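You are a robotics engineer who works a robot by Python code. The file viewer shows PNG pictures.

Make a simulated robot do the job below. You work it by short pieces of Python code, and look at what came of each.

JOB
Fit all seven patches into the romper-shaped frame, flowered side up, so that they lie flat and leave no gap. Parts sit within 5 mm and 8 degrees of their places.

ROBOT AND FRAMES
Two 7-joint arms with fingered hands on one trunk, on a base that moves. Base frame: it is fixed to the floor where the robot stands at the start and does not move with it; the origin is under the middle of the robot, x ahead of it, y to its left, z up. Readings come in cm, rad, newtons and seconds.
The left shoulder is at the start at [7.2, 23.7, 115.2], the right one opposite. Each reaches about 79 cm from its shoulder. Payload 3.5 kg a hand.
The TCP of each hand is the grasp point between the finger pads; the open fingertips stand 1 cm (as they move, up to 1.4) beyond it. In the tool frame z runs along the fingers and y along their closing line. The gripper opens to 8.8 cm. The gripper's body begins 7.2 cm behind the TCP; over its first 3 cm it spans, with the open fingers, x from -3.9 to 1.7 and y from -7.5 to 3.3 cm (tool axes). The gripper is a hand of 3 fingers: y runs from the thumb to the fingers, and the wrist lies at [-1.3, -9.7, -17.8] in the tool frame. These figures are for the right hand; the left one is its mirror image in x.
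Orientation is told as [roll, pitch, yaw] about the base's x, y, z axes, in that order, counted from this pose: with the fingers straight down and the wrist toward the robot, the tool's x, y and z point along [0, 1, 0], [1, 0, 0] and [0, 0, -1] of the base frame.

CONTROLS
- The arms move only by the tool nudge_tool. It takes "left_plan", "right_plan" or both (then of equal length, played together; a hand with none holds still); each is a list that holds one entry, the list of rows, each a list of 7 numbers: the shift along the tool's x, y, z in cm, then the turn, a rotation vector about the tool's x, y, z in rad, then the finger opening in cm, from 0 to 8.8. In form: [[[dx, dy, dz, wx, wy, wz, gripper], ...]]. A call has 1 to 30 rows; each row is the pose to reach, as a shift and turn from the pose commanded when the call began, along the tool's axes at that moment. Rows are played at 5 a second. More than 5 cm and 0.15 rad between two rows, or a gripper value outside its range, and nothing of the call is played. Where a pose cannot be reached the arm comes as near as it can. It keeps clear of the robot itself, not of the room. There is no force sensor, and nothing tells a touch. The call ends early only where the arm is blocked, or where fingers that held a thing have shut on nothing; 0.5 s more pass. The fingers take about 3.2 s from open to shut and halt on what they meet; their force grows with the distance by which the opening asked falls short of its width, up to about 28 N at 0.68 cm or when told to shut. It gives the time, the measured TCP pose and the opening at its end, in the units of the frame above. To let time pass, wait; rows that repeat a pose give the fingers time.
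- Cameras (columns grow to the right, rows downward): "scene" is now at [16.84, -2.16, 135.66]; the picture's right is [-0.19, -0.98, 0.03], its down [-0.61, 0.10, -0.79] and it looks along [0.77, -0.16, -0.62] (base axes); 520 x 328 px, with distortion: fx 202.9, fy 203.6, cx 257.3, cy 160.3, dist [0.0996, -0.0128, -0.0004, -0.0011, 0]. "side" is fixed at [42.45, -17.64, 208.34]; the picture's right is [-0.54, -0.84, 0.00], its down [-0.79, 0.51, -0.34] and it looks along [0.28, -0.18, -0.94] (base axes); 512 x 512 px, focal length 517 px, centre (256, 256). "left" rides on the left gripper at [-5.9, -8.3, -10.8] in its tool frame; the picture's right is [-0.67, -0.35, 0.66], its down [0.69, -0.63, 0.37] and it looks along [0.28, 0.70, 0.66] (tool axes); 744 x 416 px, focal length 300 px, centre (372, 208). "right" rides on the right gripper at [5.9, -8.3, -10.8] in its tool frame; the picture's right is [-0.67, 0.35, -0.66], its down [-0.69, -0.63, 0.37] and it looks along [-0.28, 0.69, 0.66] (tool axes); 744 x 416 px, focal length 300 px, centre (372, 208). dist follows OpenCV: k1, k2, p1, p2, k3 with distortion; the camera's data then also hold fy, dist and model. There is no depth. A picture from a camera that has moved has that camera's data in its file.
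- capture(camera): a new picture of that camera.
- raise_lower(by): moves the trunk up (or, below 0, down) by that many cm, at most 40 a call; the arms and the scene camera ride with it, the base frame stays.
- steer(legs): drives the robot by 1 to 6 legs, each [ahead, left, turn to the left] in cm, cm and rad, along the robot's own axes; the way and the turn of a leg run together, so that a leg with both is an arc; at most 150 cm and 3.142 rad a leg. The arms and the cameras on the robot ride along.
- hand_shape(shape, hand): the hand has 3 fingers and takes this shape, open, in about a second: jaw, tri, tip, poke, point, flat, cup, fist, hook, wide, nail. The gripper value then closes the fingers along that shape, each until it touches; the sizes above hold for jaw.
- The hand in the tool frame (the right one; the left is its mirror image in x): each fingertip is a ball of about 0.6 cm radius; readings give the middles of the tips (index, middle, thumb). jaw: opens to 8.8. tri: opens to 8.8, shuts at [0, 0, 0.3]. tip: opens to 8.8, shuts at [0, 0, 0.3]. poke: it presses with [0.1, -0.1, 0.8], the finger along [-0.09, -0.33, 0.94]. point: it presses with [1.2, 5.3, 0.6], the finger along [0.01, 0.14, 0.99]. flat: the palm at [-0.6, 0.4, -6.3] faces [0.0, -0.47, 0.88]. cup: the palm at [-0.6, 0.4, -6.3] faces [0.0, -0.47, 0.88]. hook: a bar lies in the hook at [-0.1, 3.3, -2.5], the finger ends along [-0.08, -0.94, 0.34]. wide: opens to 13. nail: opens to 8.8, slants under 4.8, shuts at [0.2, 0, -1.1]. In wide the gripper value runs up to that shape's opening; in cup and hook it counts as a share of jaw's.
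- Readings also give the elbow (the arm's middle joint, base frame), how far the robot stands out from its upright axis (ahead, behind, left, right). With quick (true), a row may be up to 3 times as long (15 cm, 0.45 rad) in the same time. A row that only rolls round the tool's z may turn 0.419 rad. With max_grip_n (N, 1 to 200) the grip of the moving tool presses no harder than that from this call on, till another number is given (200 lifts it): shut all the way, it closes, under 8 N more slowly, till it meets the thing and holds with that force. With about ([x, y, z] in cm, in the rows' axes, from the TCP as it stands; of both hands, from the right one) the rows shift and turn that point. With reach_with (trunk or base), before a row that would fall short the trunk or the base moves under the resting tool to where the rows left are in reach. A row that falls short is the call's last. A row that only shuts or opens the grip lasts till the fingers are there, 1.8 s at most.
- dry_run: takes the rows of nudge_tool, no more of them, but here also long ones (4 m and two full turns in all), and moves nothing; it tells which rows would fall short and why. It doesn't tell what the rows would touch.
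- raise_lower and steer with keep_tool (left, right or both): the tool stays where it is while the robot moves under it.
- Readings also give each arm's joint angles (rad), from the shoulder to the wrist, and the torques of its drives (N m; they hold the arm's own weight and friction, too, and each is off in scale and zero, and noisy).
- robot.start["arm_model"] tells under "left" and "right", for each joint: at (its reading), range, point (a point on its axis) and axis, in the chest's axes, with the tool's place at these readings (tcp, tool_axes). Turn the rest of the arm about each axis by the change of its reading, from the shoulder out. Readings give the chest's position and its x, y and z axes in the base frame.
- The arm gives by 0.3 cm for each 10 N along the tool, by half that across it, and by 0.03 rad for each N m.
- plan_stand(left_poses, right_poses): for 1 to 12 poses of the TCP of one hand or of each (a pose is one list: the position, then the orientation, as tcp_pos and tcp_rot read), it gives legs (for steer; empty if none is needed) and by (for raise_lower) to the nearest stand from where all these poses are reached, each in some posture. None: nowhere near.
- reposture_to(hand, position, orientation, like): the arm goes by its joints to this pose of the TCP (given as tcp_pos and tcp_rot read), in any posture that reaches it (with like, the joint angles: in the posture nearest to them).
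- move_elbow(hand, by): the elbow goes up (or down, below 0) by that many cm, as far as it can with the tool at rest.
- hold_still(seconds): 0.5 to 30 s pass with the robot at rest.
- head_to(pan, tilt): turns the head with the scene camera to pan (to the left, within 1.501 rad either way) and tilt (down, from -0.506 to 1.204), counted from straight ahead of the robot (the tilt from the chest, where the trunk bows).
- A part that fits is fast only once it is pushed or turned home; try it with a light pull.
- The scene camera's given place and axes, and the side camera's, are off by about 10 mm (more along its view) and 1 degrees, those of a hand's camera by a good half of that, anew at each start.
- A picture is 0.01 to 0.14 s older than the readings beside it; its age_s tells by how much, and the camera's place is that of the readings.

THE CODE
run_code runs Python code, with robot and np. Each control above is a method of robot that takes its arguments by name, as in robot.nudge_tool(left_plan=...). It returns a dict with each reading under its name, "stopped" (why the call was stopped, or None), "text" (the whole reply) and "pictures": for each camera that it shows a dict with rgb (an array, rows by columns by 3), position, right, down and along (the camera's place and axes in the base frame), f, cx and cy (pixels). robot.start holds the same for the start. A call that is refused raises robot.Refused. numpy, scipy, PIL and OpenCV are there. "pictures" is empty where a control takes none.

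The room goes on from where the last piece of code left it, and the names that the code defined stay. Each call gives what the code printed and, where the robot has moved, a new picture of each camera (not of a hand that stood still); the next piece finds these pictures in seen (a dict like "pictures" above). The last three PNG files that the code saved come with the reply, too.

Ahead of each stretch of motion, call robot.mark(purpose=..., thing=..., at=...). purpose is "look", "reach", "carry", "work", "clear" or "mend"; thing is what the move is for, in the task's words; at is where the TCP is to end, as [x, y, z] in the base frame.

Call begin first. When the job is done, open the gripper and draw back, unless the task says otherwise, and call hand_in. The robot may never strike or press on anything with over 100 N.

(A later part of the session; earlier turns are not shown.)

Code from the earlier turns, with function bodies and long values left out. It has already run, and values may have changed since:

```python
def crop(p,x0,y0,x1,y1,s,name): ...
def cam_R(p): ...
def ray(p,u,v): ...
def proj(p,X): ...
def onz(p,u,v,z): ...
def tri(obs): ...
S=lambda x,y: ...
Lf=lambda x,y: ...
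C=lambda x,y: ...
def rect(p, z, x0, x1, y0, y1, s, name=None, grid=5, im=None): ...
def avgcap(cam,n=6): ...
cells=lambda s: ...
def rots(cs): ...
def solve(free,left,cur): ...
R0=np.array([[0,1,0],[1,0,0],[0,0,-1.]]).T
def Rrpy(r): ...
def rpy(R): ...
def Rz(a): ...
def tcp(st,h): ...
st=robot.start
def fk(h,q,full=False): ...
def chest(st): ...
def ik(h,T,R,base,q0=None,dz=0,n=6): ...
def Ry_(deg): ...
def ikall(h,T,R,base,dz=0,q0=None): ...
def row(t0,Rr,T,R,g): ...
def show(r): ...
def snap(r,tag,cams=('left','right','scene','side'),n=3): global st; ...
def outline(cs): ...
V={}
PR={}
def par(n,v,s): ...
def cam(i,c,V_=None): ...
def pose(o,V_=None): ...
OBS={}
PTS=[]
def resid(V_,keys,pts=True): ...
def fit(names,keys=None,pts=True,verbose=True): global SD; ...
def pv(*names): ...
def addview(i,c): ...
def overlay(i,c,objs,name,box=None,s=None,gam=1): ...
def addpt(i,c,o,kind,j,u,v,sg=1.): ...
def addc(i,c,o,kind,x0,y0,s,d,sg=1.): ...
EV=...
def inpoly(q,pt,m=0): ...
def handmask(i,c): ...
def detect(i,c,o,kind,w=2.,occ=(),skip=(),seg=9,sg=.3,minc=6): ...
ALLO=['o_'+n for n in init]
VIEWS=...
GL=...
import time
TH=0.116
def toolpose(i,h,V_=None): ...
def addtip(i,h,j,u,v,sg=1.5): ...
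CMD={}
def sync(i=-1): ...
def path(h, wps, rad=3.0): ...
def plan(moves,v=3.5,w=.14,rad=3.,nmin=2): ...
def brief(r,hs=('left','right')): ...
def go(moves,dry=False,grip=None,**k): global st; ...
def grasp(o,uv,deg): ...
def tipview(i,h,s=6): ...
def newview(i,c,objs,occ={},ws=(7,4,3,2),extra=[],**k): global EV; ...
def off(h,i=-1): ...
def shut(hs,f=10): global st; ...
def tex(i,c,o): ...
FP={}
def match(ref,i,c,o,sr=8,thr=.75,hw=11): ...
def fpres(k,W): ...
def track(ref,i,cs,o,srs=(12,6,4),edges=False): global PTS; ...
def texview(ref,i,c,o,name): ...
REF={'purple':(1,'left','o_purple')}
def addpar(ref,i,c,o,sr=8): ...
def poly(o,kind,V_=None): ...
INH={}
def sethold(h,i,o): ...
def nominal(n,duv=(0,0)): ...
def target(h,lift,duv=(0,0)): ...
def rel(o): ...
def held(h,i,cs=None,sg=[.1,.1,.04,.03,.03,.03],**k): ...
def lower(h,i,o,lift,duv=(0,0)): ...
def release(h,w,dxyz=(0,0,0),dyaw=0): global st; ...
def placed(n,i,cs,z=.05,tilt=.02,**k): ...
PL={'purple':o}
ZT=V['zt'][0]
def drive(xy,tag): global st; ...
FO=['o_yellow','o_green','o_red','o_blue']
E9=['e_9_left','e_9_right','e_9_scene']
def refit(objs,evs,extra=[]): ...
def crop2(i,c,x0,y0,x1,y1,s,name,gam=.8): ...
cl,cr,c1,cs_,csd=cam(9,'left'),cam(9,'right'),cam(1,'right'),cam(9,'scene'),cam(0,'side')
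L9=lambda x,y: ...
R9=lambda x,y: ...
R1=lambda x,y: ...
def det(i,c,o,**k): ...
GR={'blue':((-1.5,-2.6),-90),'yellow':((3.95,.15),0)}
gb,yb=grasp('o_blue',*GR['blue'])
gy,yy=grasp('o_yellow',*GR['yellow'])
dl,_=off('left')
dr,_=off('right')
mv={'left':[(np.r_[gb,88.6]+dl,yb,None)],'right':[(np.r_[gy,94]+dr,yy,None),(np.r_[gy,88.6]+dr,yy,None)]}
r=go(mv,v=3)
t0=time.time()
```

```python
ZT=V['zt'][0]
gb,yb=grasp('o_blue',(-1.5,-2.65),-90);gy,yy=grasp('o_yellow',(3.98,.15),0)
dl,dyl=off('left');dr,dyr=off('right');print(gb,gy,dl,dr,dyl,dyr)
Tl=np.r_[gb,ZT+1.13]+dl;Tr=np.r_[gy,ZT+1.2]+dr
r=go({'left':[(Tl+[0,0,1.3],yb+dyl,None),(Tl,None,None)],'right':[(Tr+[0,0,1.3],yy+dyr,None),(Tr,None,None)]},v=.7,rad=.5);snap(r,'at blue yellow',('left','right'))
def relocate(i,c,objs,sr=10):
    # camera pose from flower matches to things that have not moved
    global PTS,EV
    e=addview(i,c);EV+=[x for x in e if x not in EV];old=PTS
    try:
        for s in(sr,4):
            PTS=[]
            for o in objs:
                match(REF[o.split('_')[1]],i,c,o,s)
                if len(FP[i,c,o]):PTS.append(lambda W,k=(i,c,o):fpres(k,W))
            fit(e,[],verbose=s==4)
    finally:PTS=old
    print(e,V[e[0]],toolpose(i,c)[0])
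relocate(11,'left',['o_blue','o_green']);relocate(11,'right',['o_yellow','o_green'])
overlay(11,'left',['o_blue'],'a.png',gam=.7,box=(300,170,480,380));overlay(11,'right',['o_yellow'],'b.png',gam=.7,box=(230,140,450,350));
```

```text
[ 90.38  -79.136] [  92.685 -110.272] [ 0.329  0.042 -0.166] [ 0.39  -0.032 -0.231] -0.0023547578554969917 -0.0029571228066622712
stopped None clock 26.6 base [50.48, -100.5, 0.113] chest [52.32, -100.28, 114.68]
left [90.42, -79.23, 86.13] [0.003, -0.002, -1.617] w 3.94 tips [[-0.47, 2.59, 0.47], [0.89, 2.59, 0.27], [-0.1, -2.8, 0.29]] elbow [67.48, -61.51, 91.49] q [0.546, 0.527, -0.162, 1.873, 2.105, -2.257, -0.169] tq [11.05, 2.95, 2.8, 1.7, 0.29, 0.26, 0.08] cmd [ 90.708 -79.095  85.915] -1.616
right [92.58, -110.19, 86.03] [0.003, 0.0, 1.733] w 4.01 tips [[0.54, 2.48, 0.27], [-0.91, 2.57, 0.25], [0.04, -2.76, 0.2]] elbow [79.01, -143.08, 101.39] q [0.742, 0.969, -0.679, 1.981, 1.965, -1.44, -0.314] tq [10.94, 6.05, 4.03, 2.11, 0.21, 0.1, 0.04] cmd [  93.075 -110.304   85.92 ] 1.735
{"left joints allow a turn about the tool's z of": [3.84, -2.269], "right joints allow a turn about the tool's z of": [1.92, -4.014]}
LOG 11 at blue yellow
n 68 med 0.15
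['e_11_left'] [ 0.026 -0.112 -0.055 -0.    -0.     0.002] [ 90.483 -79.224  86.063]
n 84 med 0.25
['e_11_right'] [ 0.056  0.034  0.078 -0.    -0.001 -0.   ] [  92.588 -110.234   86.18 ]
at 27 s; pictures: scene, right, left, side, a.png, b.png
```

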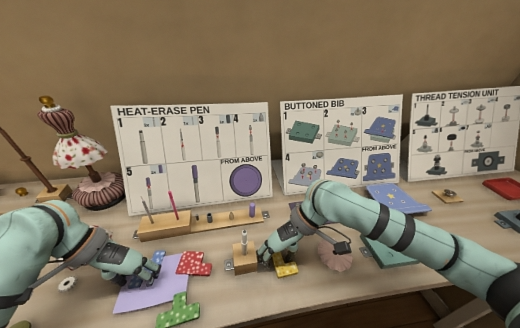

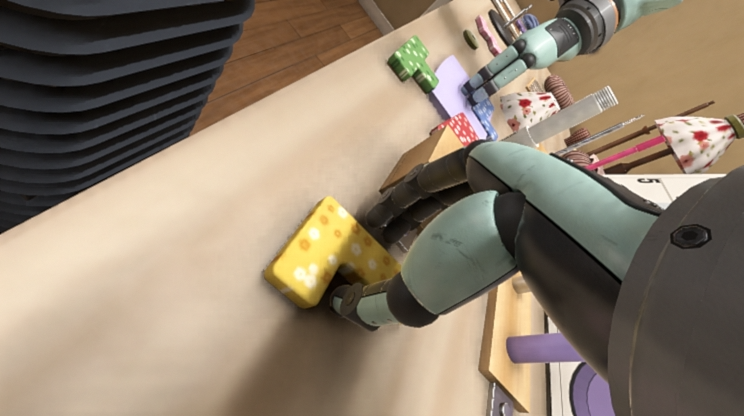

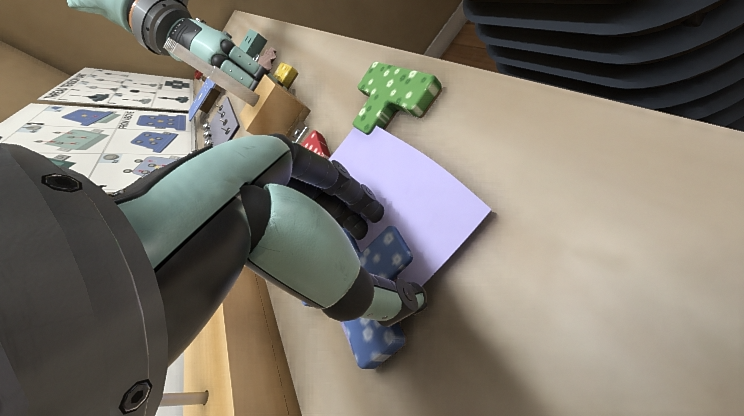

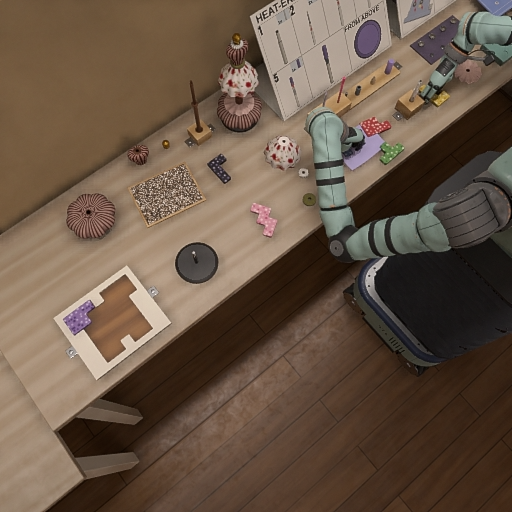

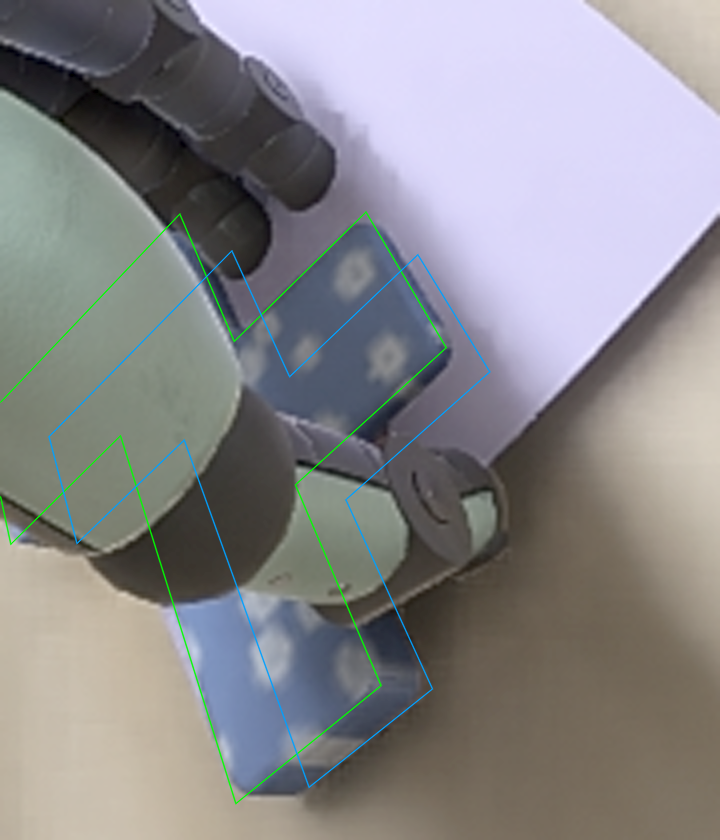

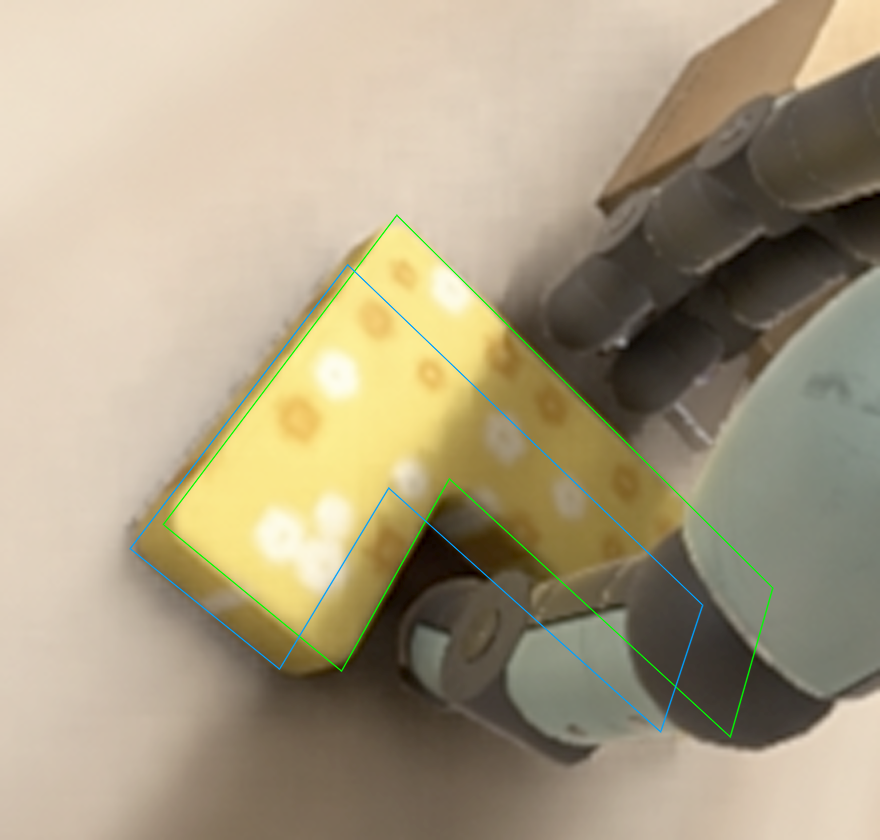

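```python
r=shut(['left','right']);snap(r,'grip blue yellow',('left','right'))
for h in('left','right'):
    addview(12,h);n='e_12_'+h;V[n][:3]=0;V[n][:3]=toolpose(11,h)[0]-toolpose(12,h)[0];V[n][3:]=V['e_11_'+h][3:];PR[n][0][:]=V[n];PR[n][1][:3]=.04
    relocate(12,h,['o_green'])
def gripped(h,i,n,**k):
    o='o_%s_%d'%(n,i);par(o,V['o_'+n],[.5,.5,.03,.02,.02,.2]);track(REF[n],i,[h],o,**k);print('was',V['o_'+n]);sethold(h,i,o);return o
ob=gripped('left',12,'blue');oy=gripped('right',12,'yellow')
overlay(12,'left',[ob],'a.png',gam=.7,box=(300,170,480,380));overlay(12,'right',[oy],'b.png',gam=.7,box=(230,140,450,350));
```

```text
stopped None clock 28.3 base [50.48, -100.5, 0.113] chest [52.31, -100.26, 114.68]
left [90.4, -79.22, 86.15] [0.003, -0.002, -1.617] w 1.79 tips [[-0.52, 1.37, 0.41], [0.94, 1.46, 0.27], [-0.02, -1.84, 0.2]] elbow [67.48, -61.51, 91.49] q [0.546, 0.527, -0.162, 1.874, 2.105, -2.257, -0.169] tq [11.51, 4.03, 2.79, 0.93, 0.36, 0.22, 0.19] cmd [ 90.708 -79.095  85.915] -1.616
right [92.59, -110.15, 85.99] [0.003, 0.002, 1.733] w 2.06 tips [[0.51, 1.48, 0.33], [-0.9, 1.57, 0.4], [-0.01, -1.78, 0.23]] elbow [78.74, -142.88, 101.13] q [0.744, 0.969, -0.679, 1.979, 1.963, -1.44, -0.314] tq [11.21, 6.77, 4.26, 2.28, 0.25, 0.08, 0.0] cmd [  93.075 -110.304   85.92 ] 1.735
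{"left joints allow a turn about the tool's z of": [3.84, -2.269], "right joints allow a turn about the tool's z of": [1.92, -4.014]}
LOG 12 grip blue yellow
n 54 med 0.07
['e_12_left'] [ 0.047 -0.111 -0.061 -0.    -0.     0.001] [ 90.483 -79.208  86.069]
n 46 med 0.25
['e_12_right'] [ 0.054  0.004  0.1   -0.001 -0.    -0.   ] [  92.599 -110.245   86.155]
o_blue_12 [ 93.185 -79.705   0.066   0.015   0.     -0.062] +- [0.02  0.026 0.025 0.01  0.01  0.008] [(9, np.float64(0.34))]
was [ 93.158 -79.727   0.048   0.      0.     -0.043]
in hand [ 2.722  0.376 -0.139] [0.017 0.005 1.554]
o_yellow_12 [  92.296 -111.049    0.079    0.001    0.003    1.732] +- [0.007 0.02  0.024 0.006 0.006 0.003] [(19, np.float64(0.49))]
was [  92.312 -111.073    0.076    0.       0.       1.738]
in hand [ 0.429 -0.745 -0.072] [ 0.001 -0.004 -0.001]
at 28 s; pictures: scene, right, left, side, a.png, b.png
```

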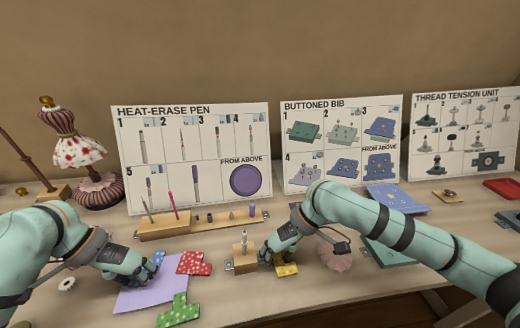

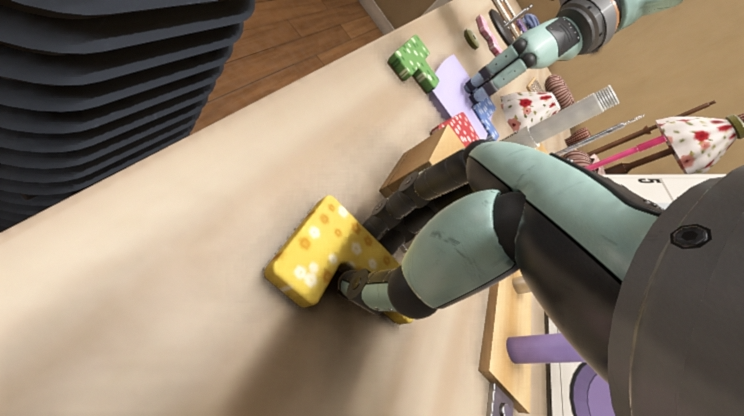

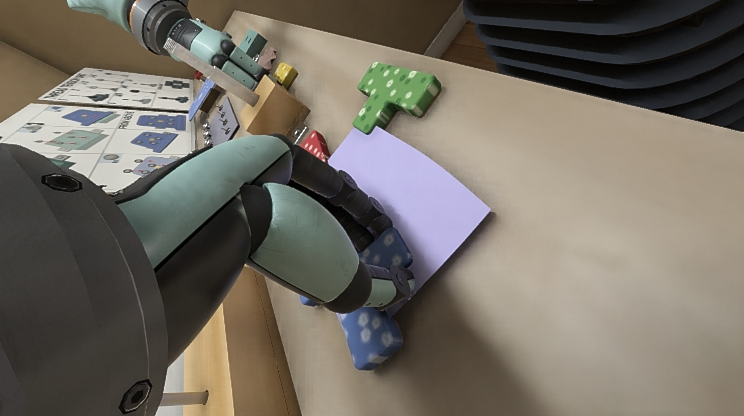

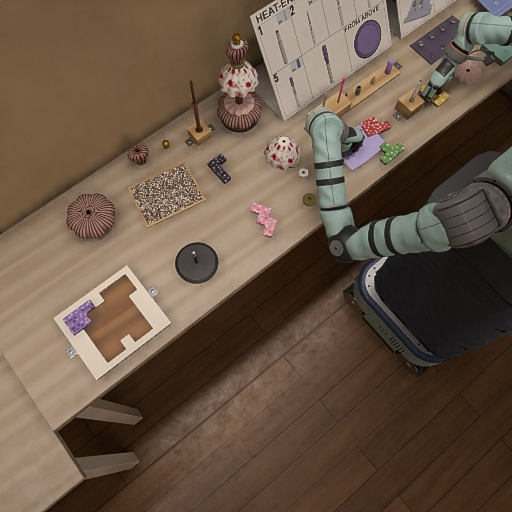

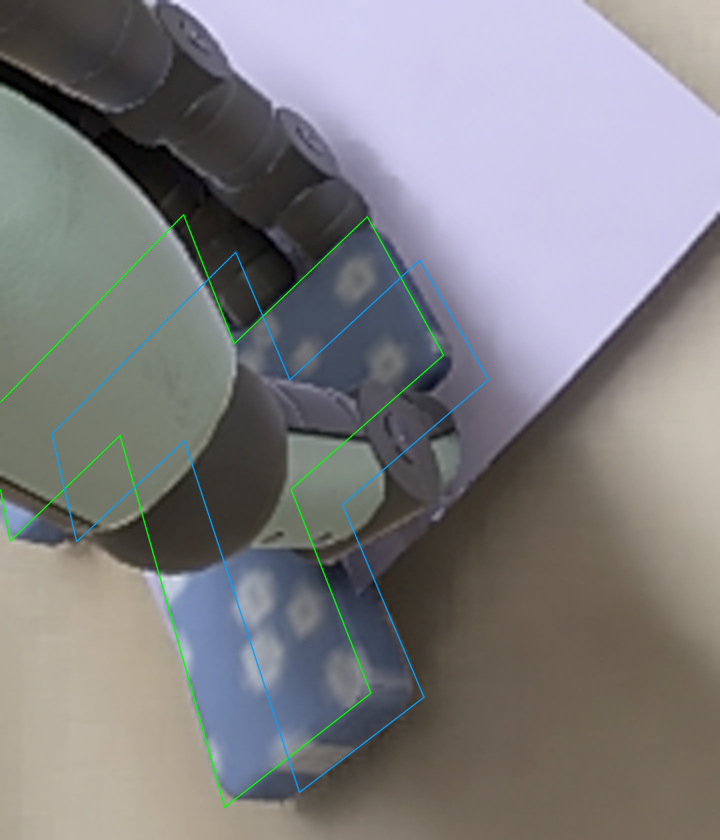

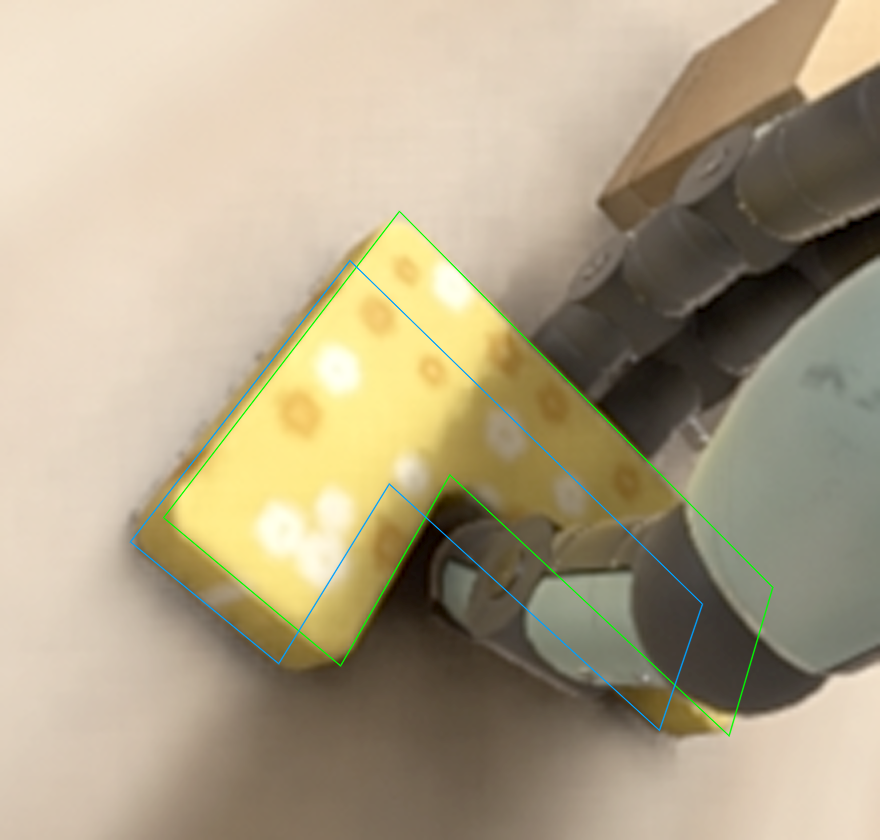

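```python
cl_,cr_=CMD['left'][0],CMD['right'][0]
robot.mark(purpose='carry',thing='yellow and blue patches',at=[float(v) for v in target('right',.4)[0]])
r=go({'left':[(cl_+[0,0,6],None,None),([92,-69,97],TH-np.pi/2,None)],'right':[(cr_+[0,0,8],None,None),([87.5,-111,100],TH+np.radians(70),None)]},v=2.4,rad=3.5);snap(r,'lift blue yellow',('left','right'))
for h in('left','right'):addview(13,h);held(h,13)
def dry_at(h,base,poses):
    b=np.array(st['robot x, y, heading']);Rr=Rz(CMD[h][1])@R0;rows=[]
    for T,y in poses:
        T2=Rz(b[2]-base[2])@(np.array(T,float)-[base[0],base[1],0])+[b[0],b[1],0];y2=y+b[2]-base[2]
        rows.append([float(x) for x in np.r_[Rr.T@(T2-CMD[h][0]),0,0,-(y2-CMD[h][1]),CMD[h][2]]])
    print(h,base,robot.dry_run(**{h+'_plan':[rows]})['text'].split('\n'+h+' fingertips')[0])
for base in[(40.7,-17.7,.113),(41,-21,.113),(41.5,-25,.113)]:
    T,y=target('right',.3);dry_at('right',base,[(T+[0,0,4],y),(T,y)])
    T,y=target('left',0);dry_at('left',base,[(T+[0,0,4],y),(T,y)])
```

```text
stopped None clock 31.2 base [50.48, -100.5, 0.113] chest [52.32, -100.22, 114.66]
left [91.84, -69.05, 97.19] [0.005, 0.004, -1.457] w 1.81 tips [[-0.52, 1.37, 0.41], [0.94, 1.46, 0.27], [-0.02, -1.84, 0.2]] elbow [68.09, -53.34, 99.9] q [0.668, 0.887, -0.026, 1.822, 2.454, -2.264, -0.031] tq [11.94, 6.59, 3.89, 0.46, 0.35, 0.26, 0.15] cmd [ 92. -69.  97.] -1.455
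right [87.32, -110.9, 100.11] [0.006, -0.001, 1.343] w 2.03 tips [[0.55, 1.38, 0.31], [-0.9, 1.57, 0.4], [-0.01, -1.78, 0.23]] elbow [78.12, -147.21, 111.43] q [0.923, 1.299, -0.545, 2.416, 1.991, -1.356, 0.429] tq [8.7, 7.07, 4.06, 0.22, 0.06, 0.2, -0.04] cmd [  87.5 -111.   100. ] 1.338
{"left joints allow a turn about the tool's z of": [0.698, -2.269], "right joints allow a turn about the tool's z of": [0.175, -1.396]}
LOG 13 lift blue yellow
h_blue_13 off place (u,v,z) [  2.437 -63.16   10.632] deg [ 1.226 -0.012 -1.026] bottom z over floor [10.62 10.62 10.57 10.57 10.61 10.61 10.72 10.72 10.67 10.67]
h_blue_13 [ 94.509 -69.064  97.302   0.025   0.003   0.1  ] +- [0.023 0.025 0.029 0.01  0.011 0.008] [(9, np.float64(0.34))]
h_blue_13 off place (u,v,z) [  2.391 -63.134  10.64 ] deg [ 1.427  0.047 -0.855] bottom z over floor [10.63 10.63 10.56 10.56 10.61 10.61 10.74 10.75 10.68 10.68]
h_yellow_13 off place (u,v,z) [ -12.227 -108.218   13.593] deg [ 0.373 -0.31  70.324] bottom z over floor [13.58 13.6  13.56 13.57 13.62 13.6 ]
h_yellow_13 [  86.691 -111.556  100.199   -0.003   -0.002    1.338] +- [0.015 0.018 0.026 0.006 0.005 0.003] [(23, np.float64(0.41))]
h_yellow_13 off place (u,v,z) [ -12.201 -108.222   13.537] deg [-0.156  0.148 70.08 ] bottom z over floor [13.54 13.54 13.55 13.54 13.52 13.54]
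right (40.7, -17.7, 0.113) every row is in reach
left (40.7, -17.7, 0.113) every row is in reach
right (41, -21, 0.113) every row is in reach
left (41, -21, 0.113) every row is in reach
right (41.5, -25, 0.113) every row is in reach
left (41.5, -25, 0.113) every row is in reach
at 31 s; pictures: scene, right, left, side
```

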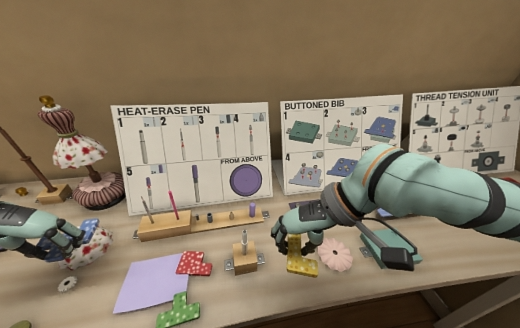

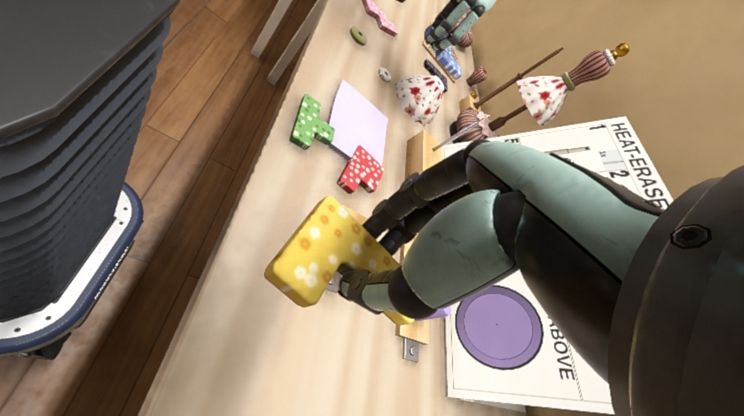

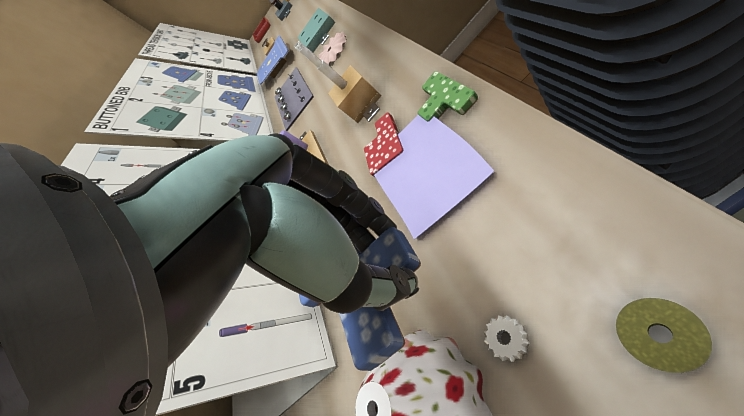

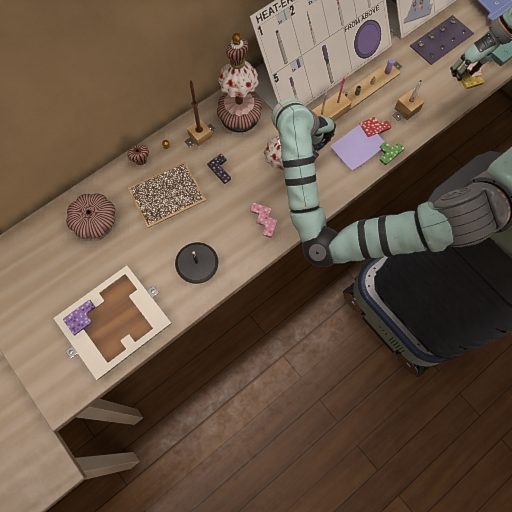

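```python
r=drive((40.7,-18),'frame2')
occ={'frame':list(PL.values())}
for h in('left','right'):addview(14,h)
hb=held('left',14);hy=held('right',14);sethold('left',14,hb);sethold('right',14,hy)
newview(14,'left',['frame'],occ={'frame':list(PL.values())+[hb]});newview(14,'right',['frame'],occ={'frame':list(PL.values())+[hy]})
T,y=target('right',1.6);d,dy=off('right');print(T,y,d,dy)
mv={'right':[(T+d+[0,-2,6],y,None),(T+d,y,None)]};go(mv,dry=True,v=3)
```

```text
leg [-0.415 83.077]
stopped None clock 35.7 base [41.04, -19.43, 0.119] chest [42.64, -19.14, 114.66]
left [82.02, 12.29, 97.08] [0.005, 0.007, -1.45] w 1.81 tips [[-0.52, 1.37, 0.41], [0.94, 1.46, 0.27], [-0.02, -1.84, 0.2]] elbow [57.91, 28.23, 99.87] q [0.668, 0.887, -0.026, 1.822, 2.454, -2.264, -0.033] tq [11.89, 7.71, 4.04, 0.78, 0.31, 0.19, 0.2] cmd [82.37  12.319 97.   ] -1.449
right [77.66, -29.62, 100.07] [0.007, -0.001, 1.349] w 2.03 tips [[0.55, 1.38, 0.31], [-0.9, 1.57, 0.4], [-0.01, -1.78, 0.23]] elbow [68.55, -66.31, 111.36] q [0.922, 1.3, -0.543, 2.416, 1.993, -1.356, 0.428] tq [9.07, 6.41, 3.89, -0.01, 0.07, 0.17, 0.01] cmd [ 78.122 -29.708 100.   ] 1.344
LOG 14 frame2
h_blue_14 off place (u,v,z) [ 1.963 18.775 10.559] deg [ 1.398 -0.009 -0.625] bottom z over floor [10.55 10.55 10.48 10.48 10.53 10.53 10.66 10.66 10.6  10.6 ]
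h_blue_14 [84.644 12.241 97.244  0.026  0.004  0.108] +- [0.022 0.025 0.029 0.01  0.011 0.008] [(9, np.float64(0.38))]
h_blue_14 off place (u,v,z) [ 1.918 18.765 10.582] deg [ 1.531  0.07  -0.397] bottom z over floor [10.57 10.57 10.5  10.49 10.55 10.55 10.69 10.69 10.63 10.63]
h_yellow_14 off place (u,v,z) [-12.424 -26.49   13.531] deg [ 0.43  -0.31  70.667] bottom z over floor [13.52 13.54 13.5  13.51 13.56 13.54]
h_yellow_14 [ 77.138 -30.395 100.119  -0.     -0.004   1.348] +- [0.015 0.018 0.026 0.006 0.005 0.003] [(23, np.float64(0.52))]
h_yellow_14 off place (u,v,z) [-12.381 -26.501  13.457] deg [-0.246 -0.054 70.621] bottom z over floor [13.45 13.45 13.47 13.48 13.45 13.44]
in hand [ 2.677  0.385 -0.162] [0.02  0.006 1.558]
in hand [ 0.383 -0.74   0.002] [-0.011  0.    -0.001]
n 93 med 0.12
['e_14_left'] [0.022 0.012 0.051 0.    0.    0.002]
n 61 med 0.22
['e_14_right'] [ 0.055  0.012 -0.021  0.003 -0.     0.   ]
[87.177 -2.944 88.264] 0.1164356051236628 [ 0.393  0.007 -0.117] -0.0056795919307177645
15 rows: every row is in reach
right fingertips at the last pose, as now bent (base frame): [[88.3, -2.1, 87.9], [88.5, -3.4, 87.9], [85.2, -2.9, 88.0]]
at 36 s; pictures: scene, right, left, side
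```

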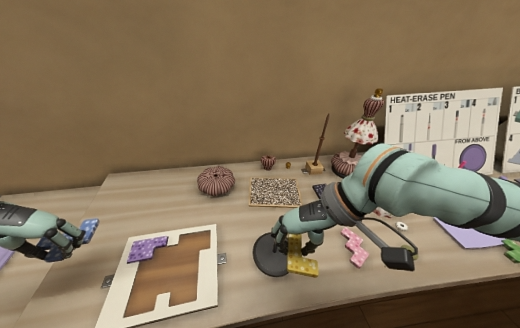

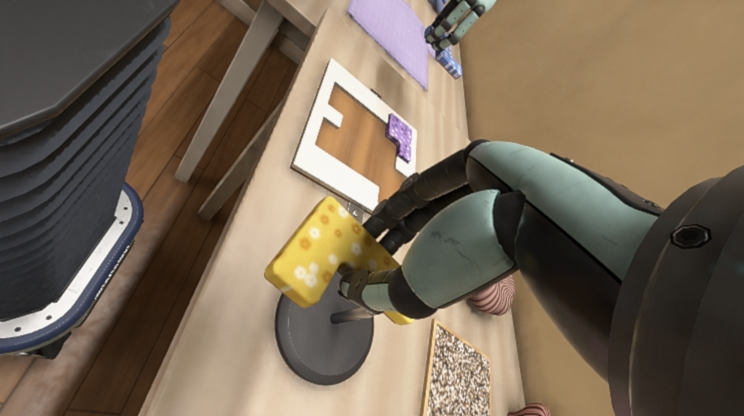

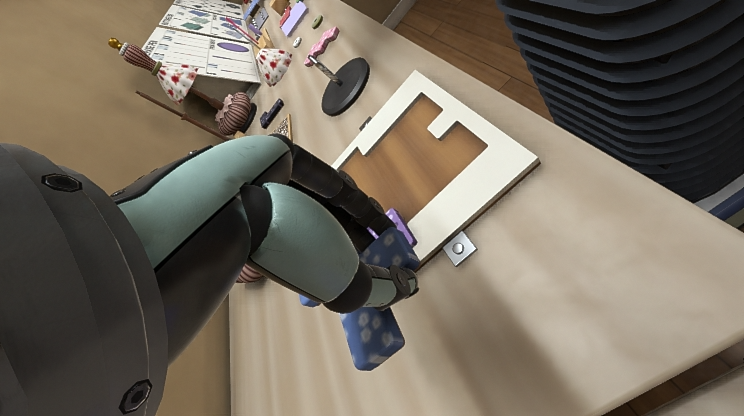

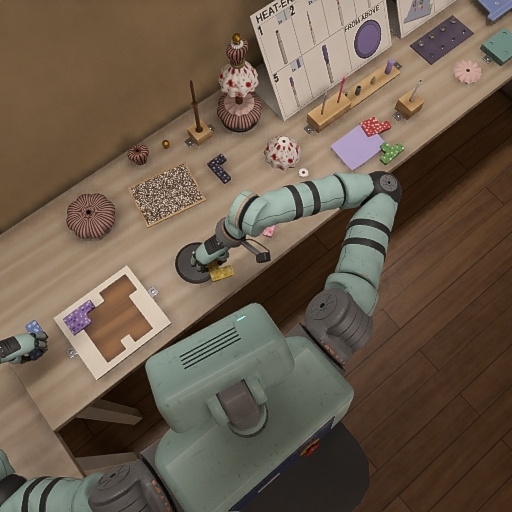

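```python
T,y=target('right',1.75)
robot.mark(purpose='carry',thing='yellow patch',at=[float(v) for v in target('right',.3)[0]])
r=go({'right':[(T+d+[0,-1,6],y,None),(T+d,y,None)]},v=3);snap(r,'hover yellow')
def hover(h,i,other=None,**k):
    addview(i,h);n,tl,Rl=INH[h];t,R=toolpose(i,h);Rp=R@Rl
    par('h_%s_tmp'%n,np.r_[t+R@tl,0,0,np.arctan2(Rp[1,0],Rp[0,0])],1)
    newview(i,h,['frame'],occ={'frame':list(PL.values())+['h_%s_tmp'%n]},ws=(5,3,2))
    if other:newview(i,other,['frame'],occ={'frame':list(PL.values())+['h_%s_tmp'%n]},ws=(3,2))
    return held(h,i,cs=[h]+([other] if other else []),**k)
o=hover('right',15,'left')
overlay(15,'right',['frame',o,PL['purple']],'a.png',box=(120,90,460,400),s=3,gam=.7);overlay(15,'left',['frame',o],'b.png');
```

```text
stopped None clock 39.2 base [41.05, -19.45, 0.119] chest [42.61, -19.08, 114.69]
right [87.03, -2.75, 88.41] [0.0, 0.003, 0.124] w 2.03 tips [[0.55, 1.38, 0.31], [-0.9, 1.57, 0.4], [-0.1, -1.86, 0.25]] elbow [79.16, -33.88, 107.6] q [1.464, 0.211, -1.302, 1.559, 1.279, -1.923, 2.238] tq [13.82, 2.56, 4.71, 1.69, -0.41, -0.23, 0.02] cmd [87.569 -2.937 88.297] 0.116
{"right joints allow a turn about the tool's z of": [0.698, -2.618]}
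LOG 15 hover yellow
n 93 med 0.12
['e_15_right'] [-0.012  0.067 -0.101  0.    -0.003  0.001]
n 78 med 0.1
['e_15_left'] [ 0.049  0.084  0.005  0.     0.001 -0.001]
h_yellow_15 off place (u,v,z) [-0.149  0.254  1.702] deg [-0.648  0.005  0.492] bottom z over floor [1.69 1.69 1.75 1.75 1.67 1.67]
h_yellow_15 [86.149 -2.461 88.451 -0.01   0.007  0.147] +- [0.011 0.006 0.014 0.005 0.004 0.002] [(20, np.float64(0.34)), (12, np.float64(0.32))]
h_yellow_15 off place (u,v,z) [-0.225  0.215  1.789] deg [-0.518  0.469  1.856] bottom z over floor [1.81 1.78 1.83 1.81 1.75 1.79]
at 39 s; pictures: scene, right, side, a.png, b.png
```

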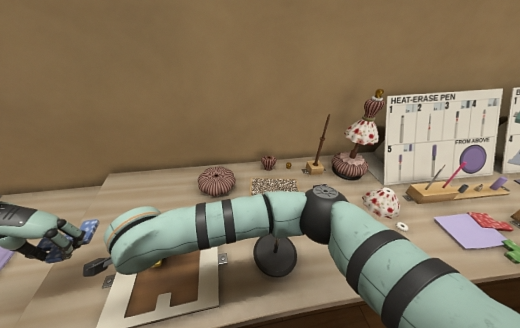

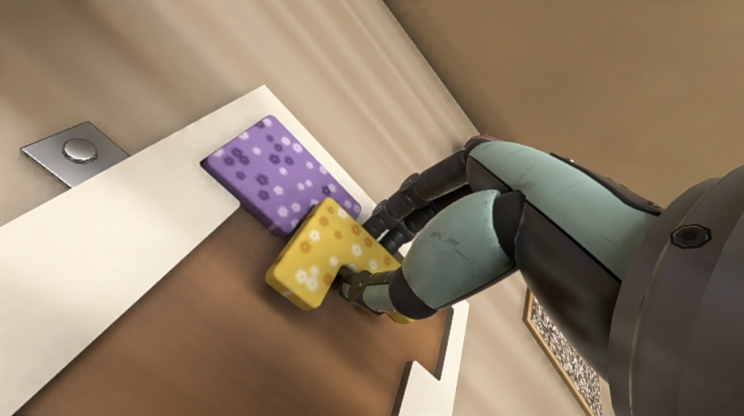

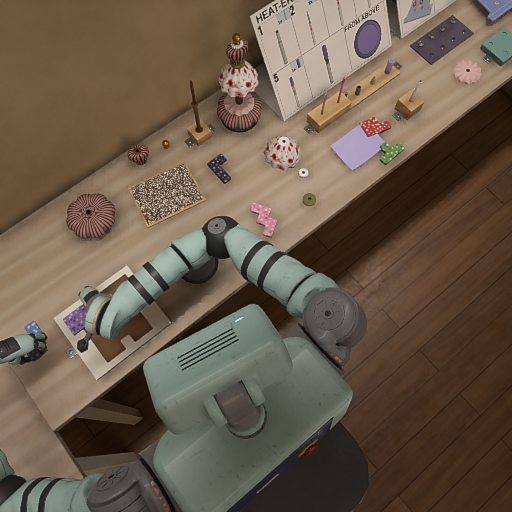

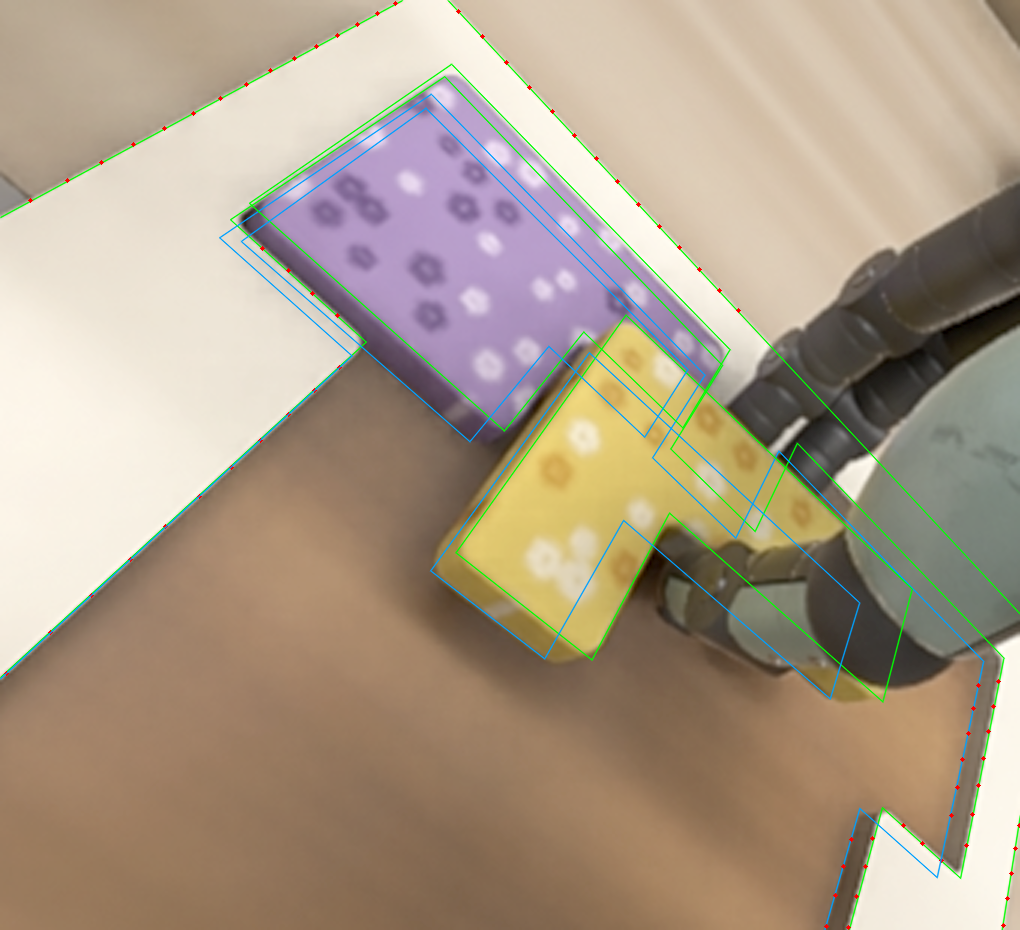

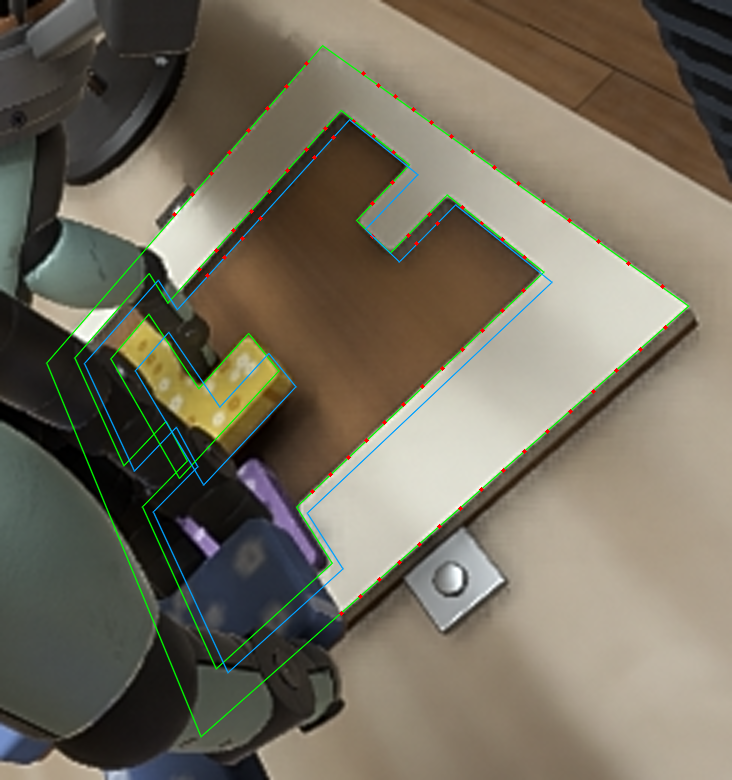

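```python
PL['purple']=placed('purple',15,['right'],z=.02,tilt=.003)
def lower(h,i,o,lift,duv=(0,0),v=.4):
    sethold(h,i,o);T,y=target(h,lift,duv);d,dy=off(h,i);print('step',T+d-CMD[h][0],y+dy-CMD[h][1])
    mid=T+d;mid[2]=CMD[h][0][2]-.25
    return go({h:[(mid,y+dy,None),(T+d,y+dy,None)]},v=v,rad=.15,nmin=3)
r=lower('right',15,o,.44,(-.02,-.03));snap(r,'in yellow',('left','right'))
o=hover('right',16,'left')
overlay(16,'right',['frame',o,PL['purple']],'a.png',box=(120,90,460,400),s=3,gam=.7);
```

```text
p_purple_15 [87.93   2.677 -0.005  0.001 -0.     0.126] +- [0.012 0.004 0.015 0.002 0.002 0.002] [(31, np.float64(0.08))]
p_purple_15 off place (u,v,z) [-0.078  0.041 -0.005] deg [ 0.028 -0.014  0.646] bottom z over floor [-0.01 -0.01 -0.01 -0.01 -0.   -0.  ]
in hand [ 0.345 -0.817 -0.084] [-0.009  0.008  0.022]
step [ 0.224 -0.247 -1.349] -0.032399383167800444
stopped None clock 40.3 base [41.05, -19.45, 0.119] chest [42.59, -19.09, 114.69]
right [87.14, -2.94, 87.08] [-0.002, 0.004, 0.091] w 2.02 tips [[0.37, 1.37, 0.31], [-0.9, 1.57, 0.4], [-0.1, -1.86, 0.25]] elbow [78.87, -34.02, 107.07] q [1.447, 0.197, -1.318, 1.534, 1.26, -1.92, 2.26] tq [12.93, 1.94, 4.11, 1.55, -0.22, -0.1, 0.03] cmd [87.793 -3.184 86.949] 0.084
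{"right joints allow a turn about the tool's z of": [0.698, -2.618]}
LOG 16 in yellow
n 94 med 0.13
['e_16_right'] [-0.018  0.09  -0.031 -0.002 -0.001 -0.   ]
n 80 med 0.12
['e_16_left'] [ 0.045  0.091 -0.005 -0.     0.001 -0.   ]
h_yellow_16 off place (u,v,z) [-0.104 -0.006  0.518] deg [-0.727  0.624 -0.105] bottom z over floor [0.54 0.51 0.58 0.55 0.46 0.51]
h_yellow_16 [86.319 -2.598 87.19  -0.014  0.008  0.105] +- [0.011 0.006 0.014 0.005 0.004 0.002] [(21, np.float64(0.36)), (12, np.float64(0.27))]
h_yellow_16 off place (u,v,z) [-0.072  0.06   0.528] deg [-0.75   0.512 -0.586] bottom z over floor [0.54 0.52 0.59 0.57 0.47 0.52]
at 40 s; pictures: scene, right, side, a.png
```

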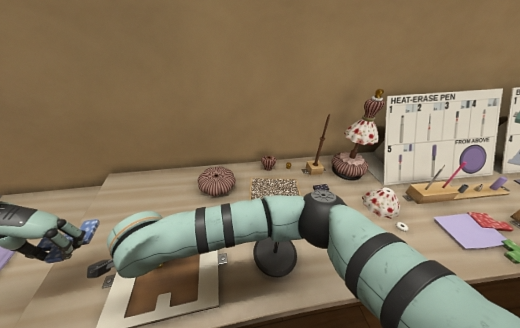

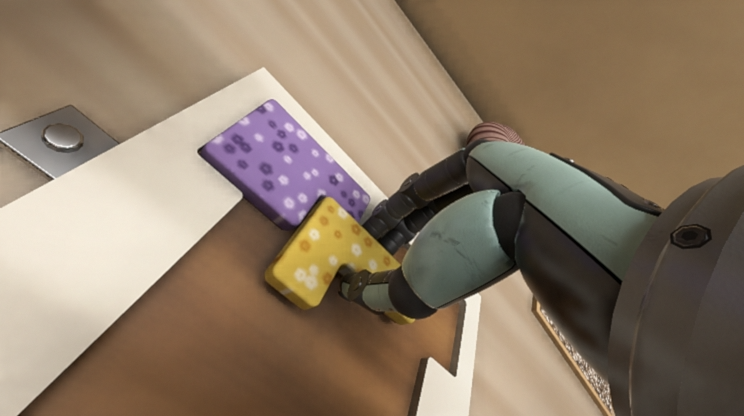

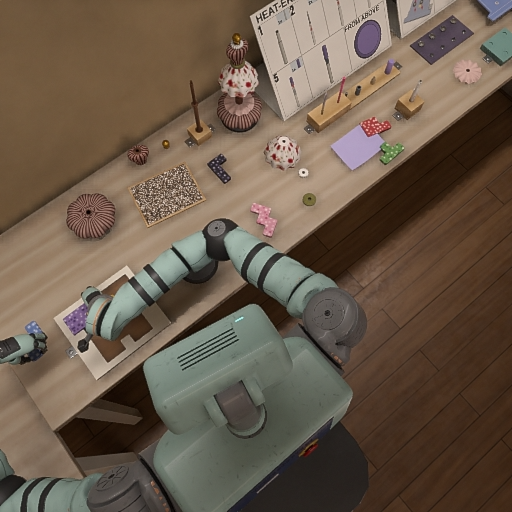

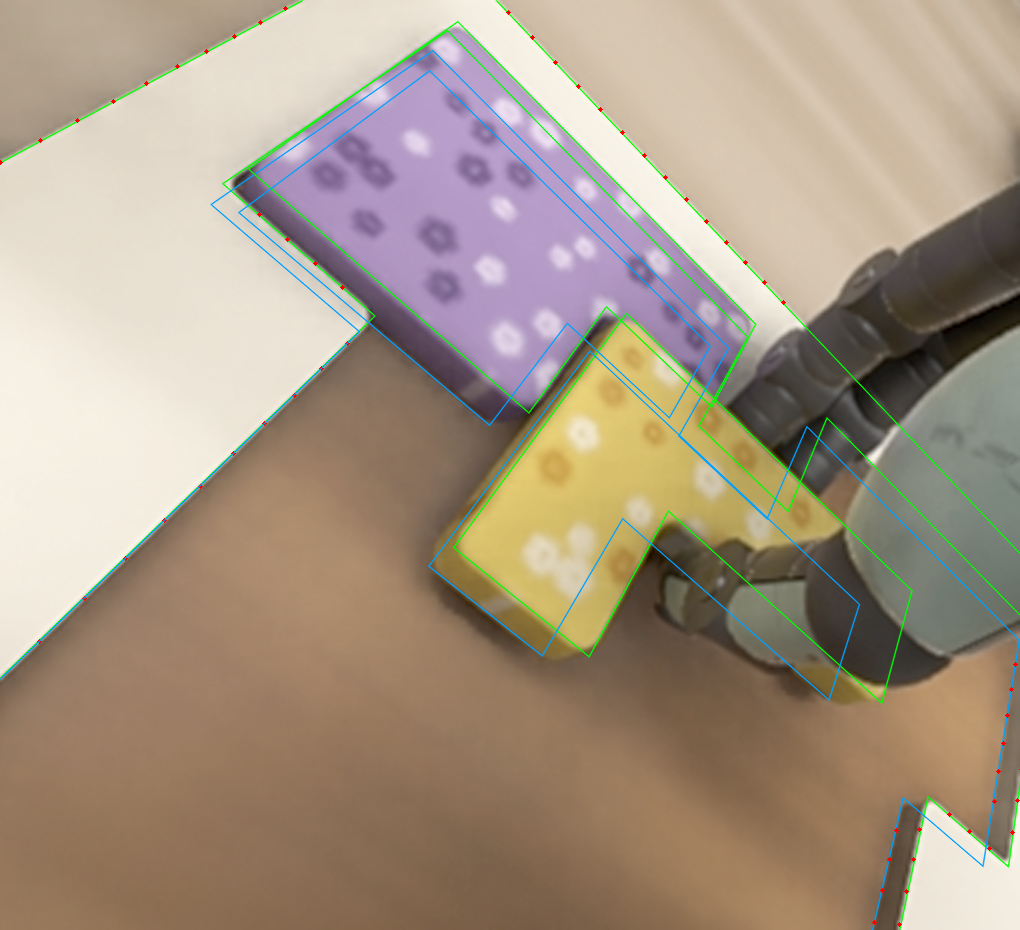

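```python
r=release('right',3.5,(.04,-.02,-.1),.008);snap(r,'released yellow',('left','right'))
def check(n,i,cs,**k):
    t=nominal(n);par('p_%s_tmp'%n,[t[0],t[1],0,0,0,V['frame'][5]],1)
    for c in cs:newview(i,c,['frame'],occ={'frame':list(PL.values())+['p_%s_tmp'%n]},ws=(3,2))
    PL[n]=placed(n,i,cs,z=.2,tilt=.05,**k);return PL[n]
o=check('yellow',17,['right','left'])
overlay(17,'right',['frame',o,PL['purple']],'a.png',box=(120,90,460,400),s=3,gam=.7);
```

```text
stopped None clock 42.2 base [41.05, -19.45, 0.119] chest [42.56, -19.02, 114.8]
right [87.18, -2.91, 87.04] [-0.002, 0.001, 0.094] w 3.84 tips [[0.47, 2.76, 0.27], [-0.89, 2.65, 0.29], [0.03, -2.4, 0.35]] elbow [78.97, -33.61, 106.76] q [1.447, 0.197, -1.319, 1.531, 1.255, -1.915, 2.257] tq [12.71, 2.52, 3.71, 1.09, -0.19, -0.22, 0.04] cmd [87.835 -3.199 86.849] 0.092
{"right joints allow a turn about the tool's z of": [0.698, -2.618]}
LOG 17 released yellow
n 93 med 0.08
['e_17_right'] [-0.009  0.093 -0.023 -0.002 -0.002 -0.   ]
n 78 med 0.1
['e_17_left'] [ 0.058  0.097 -0.002 -0.     0.001 -0.001]
p_yellow_17 [86.267 -2.74   0.012  0.001  0.     0.119] +- [0.01  0.007 0.014 0.005 0.004 0.002] [(20, np.float64(0.25)), (18, np.float64(0.21))]
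p_yellow_17 off place (u,v,z) [-0.139 -0.076  0.012] deg [0.076 0.001 0.259] bottom z over floor [0.01 0.01 0.01 0.01 0.02 0.02]
at 42 s; pictures: scene, right, side, a.png
```

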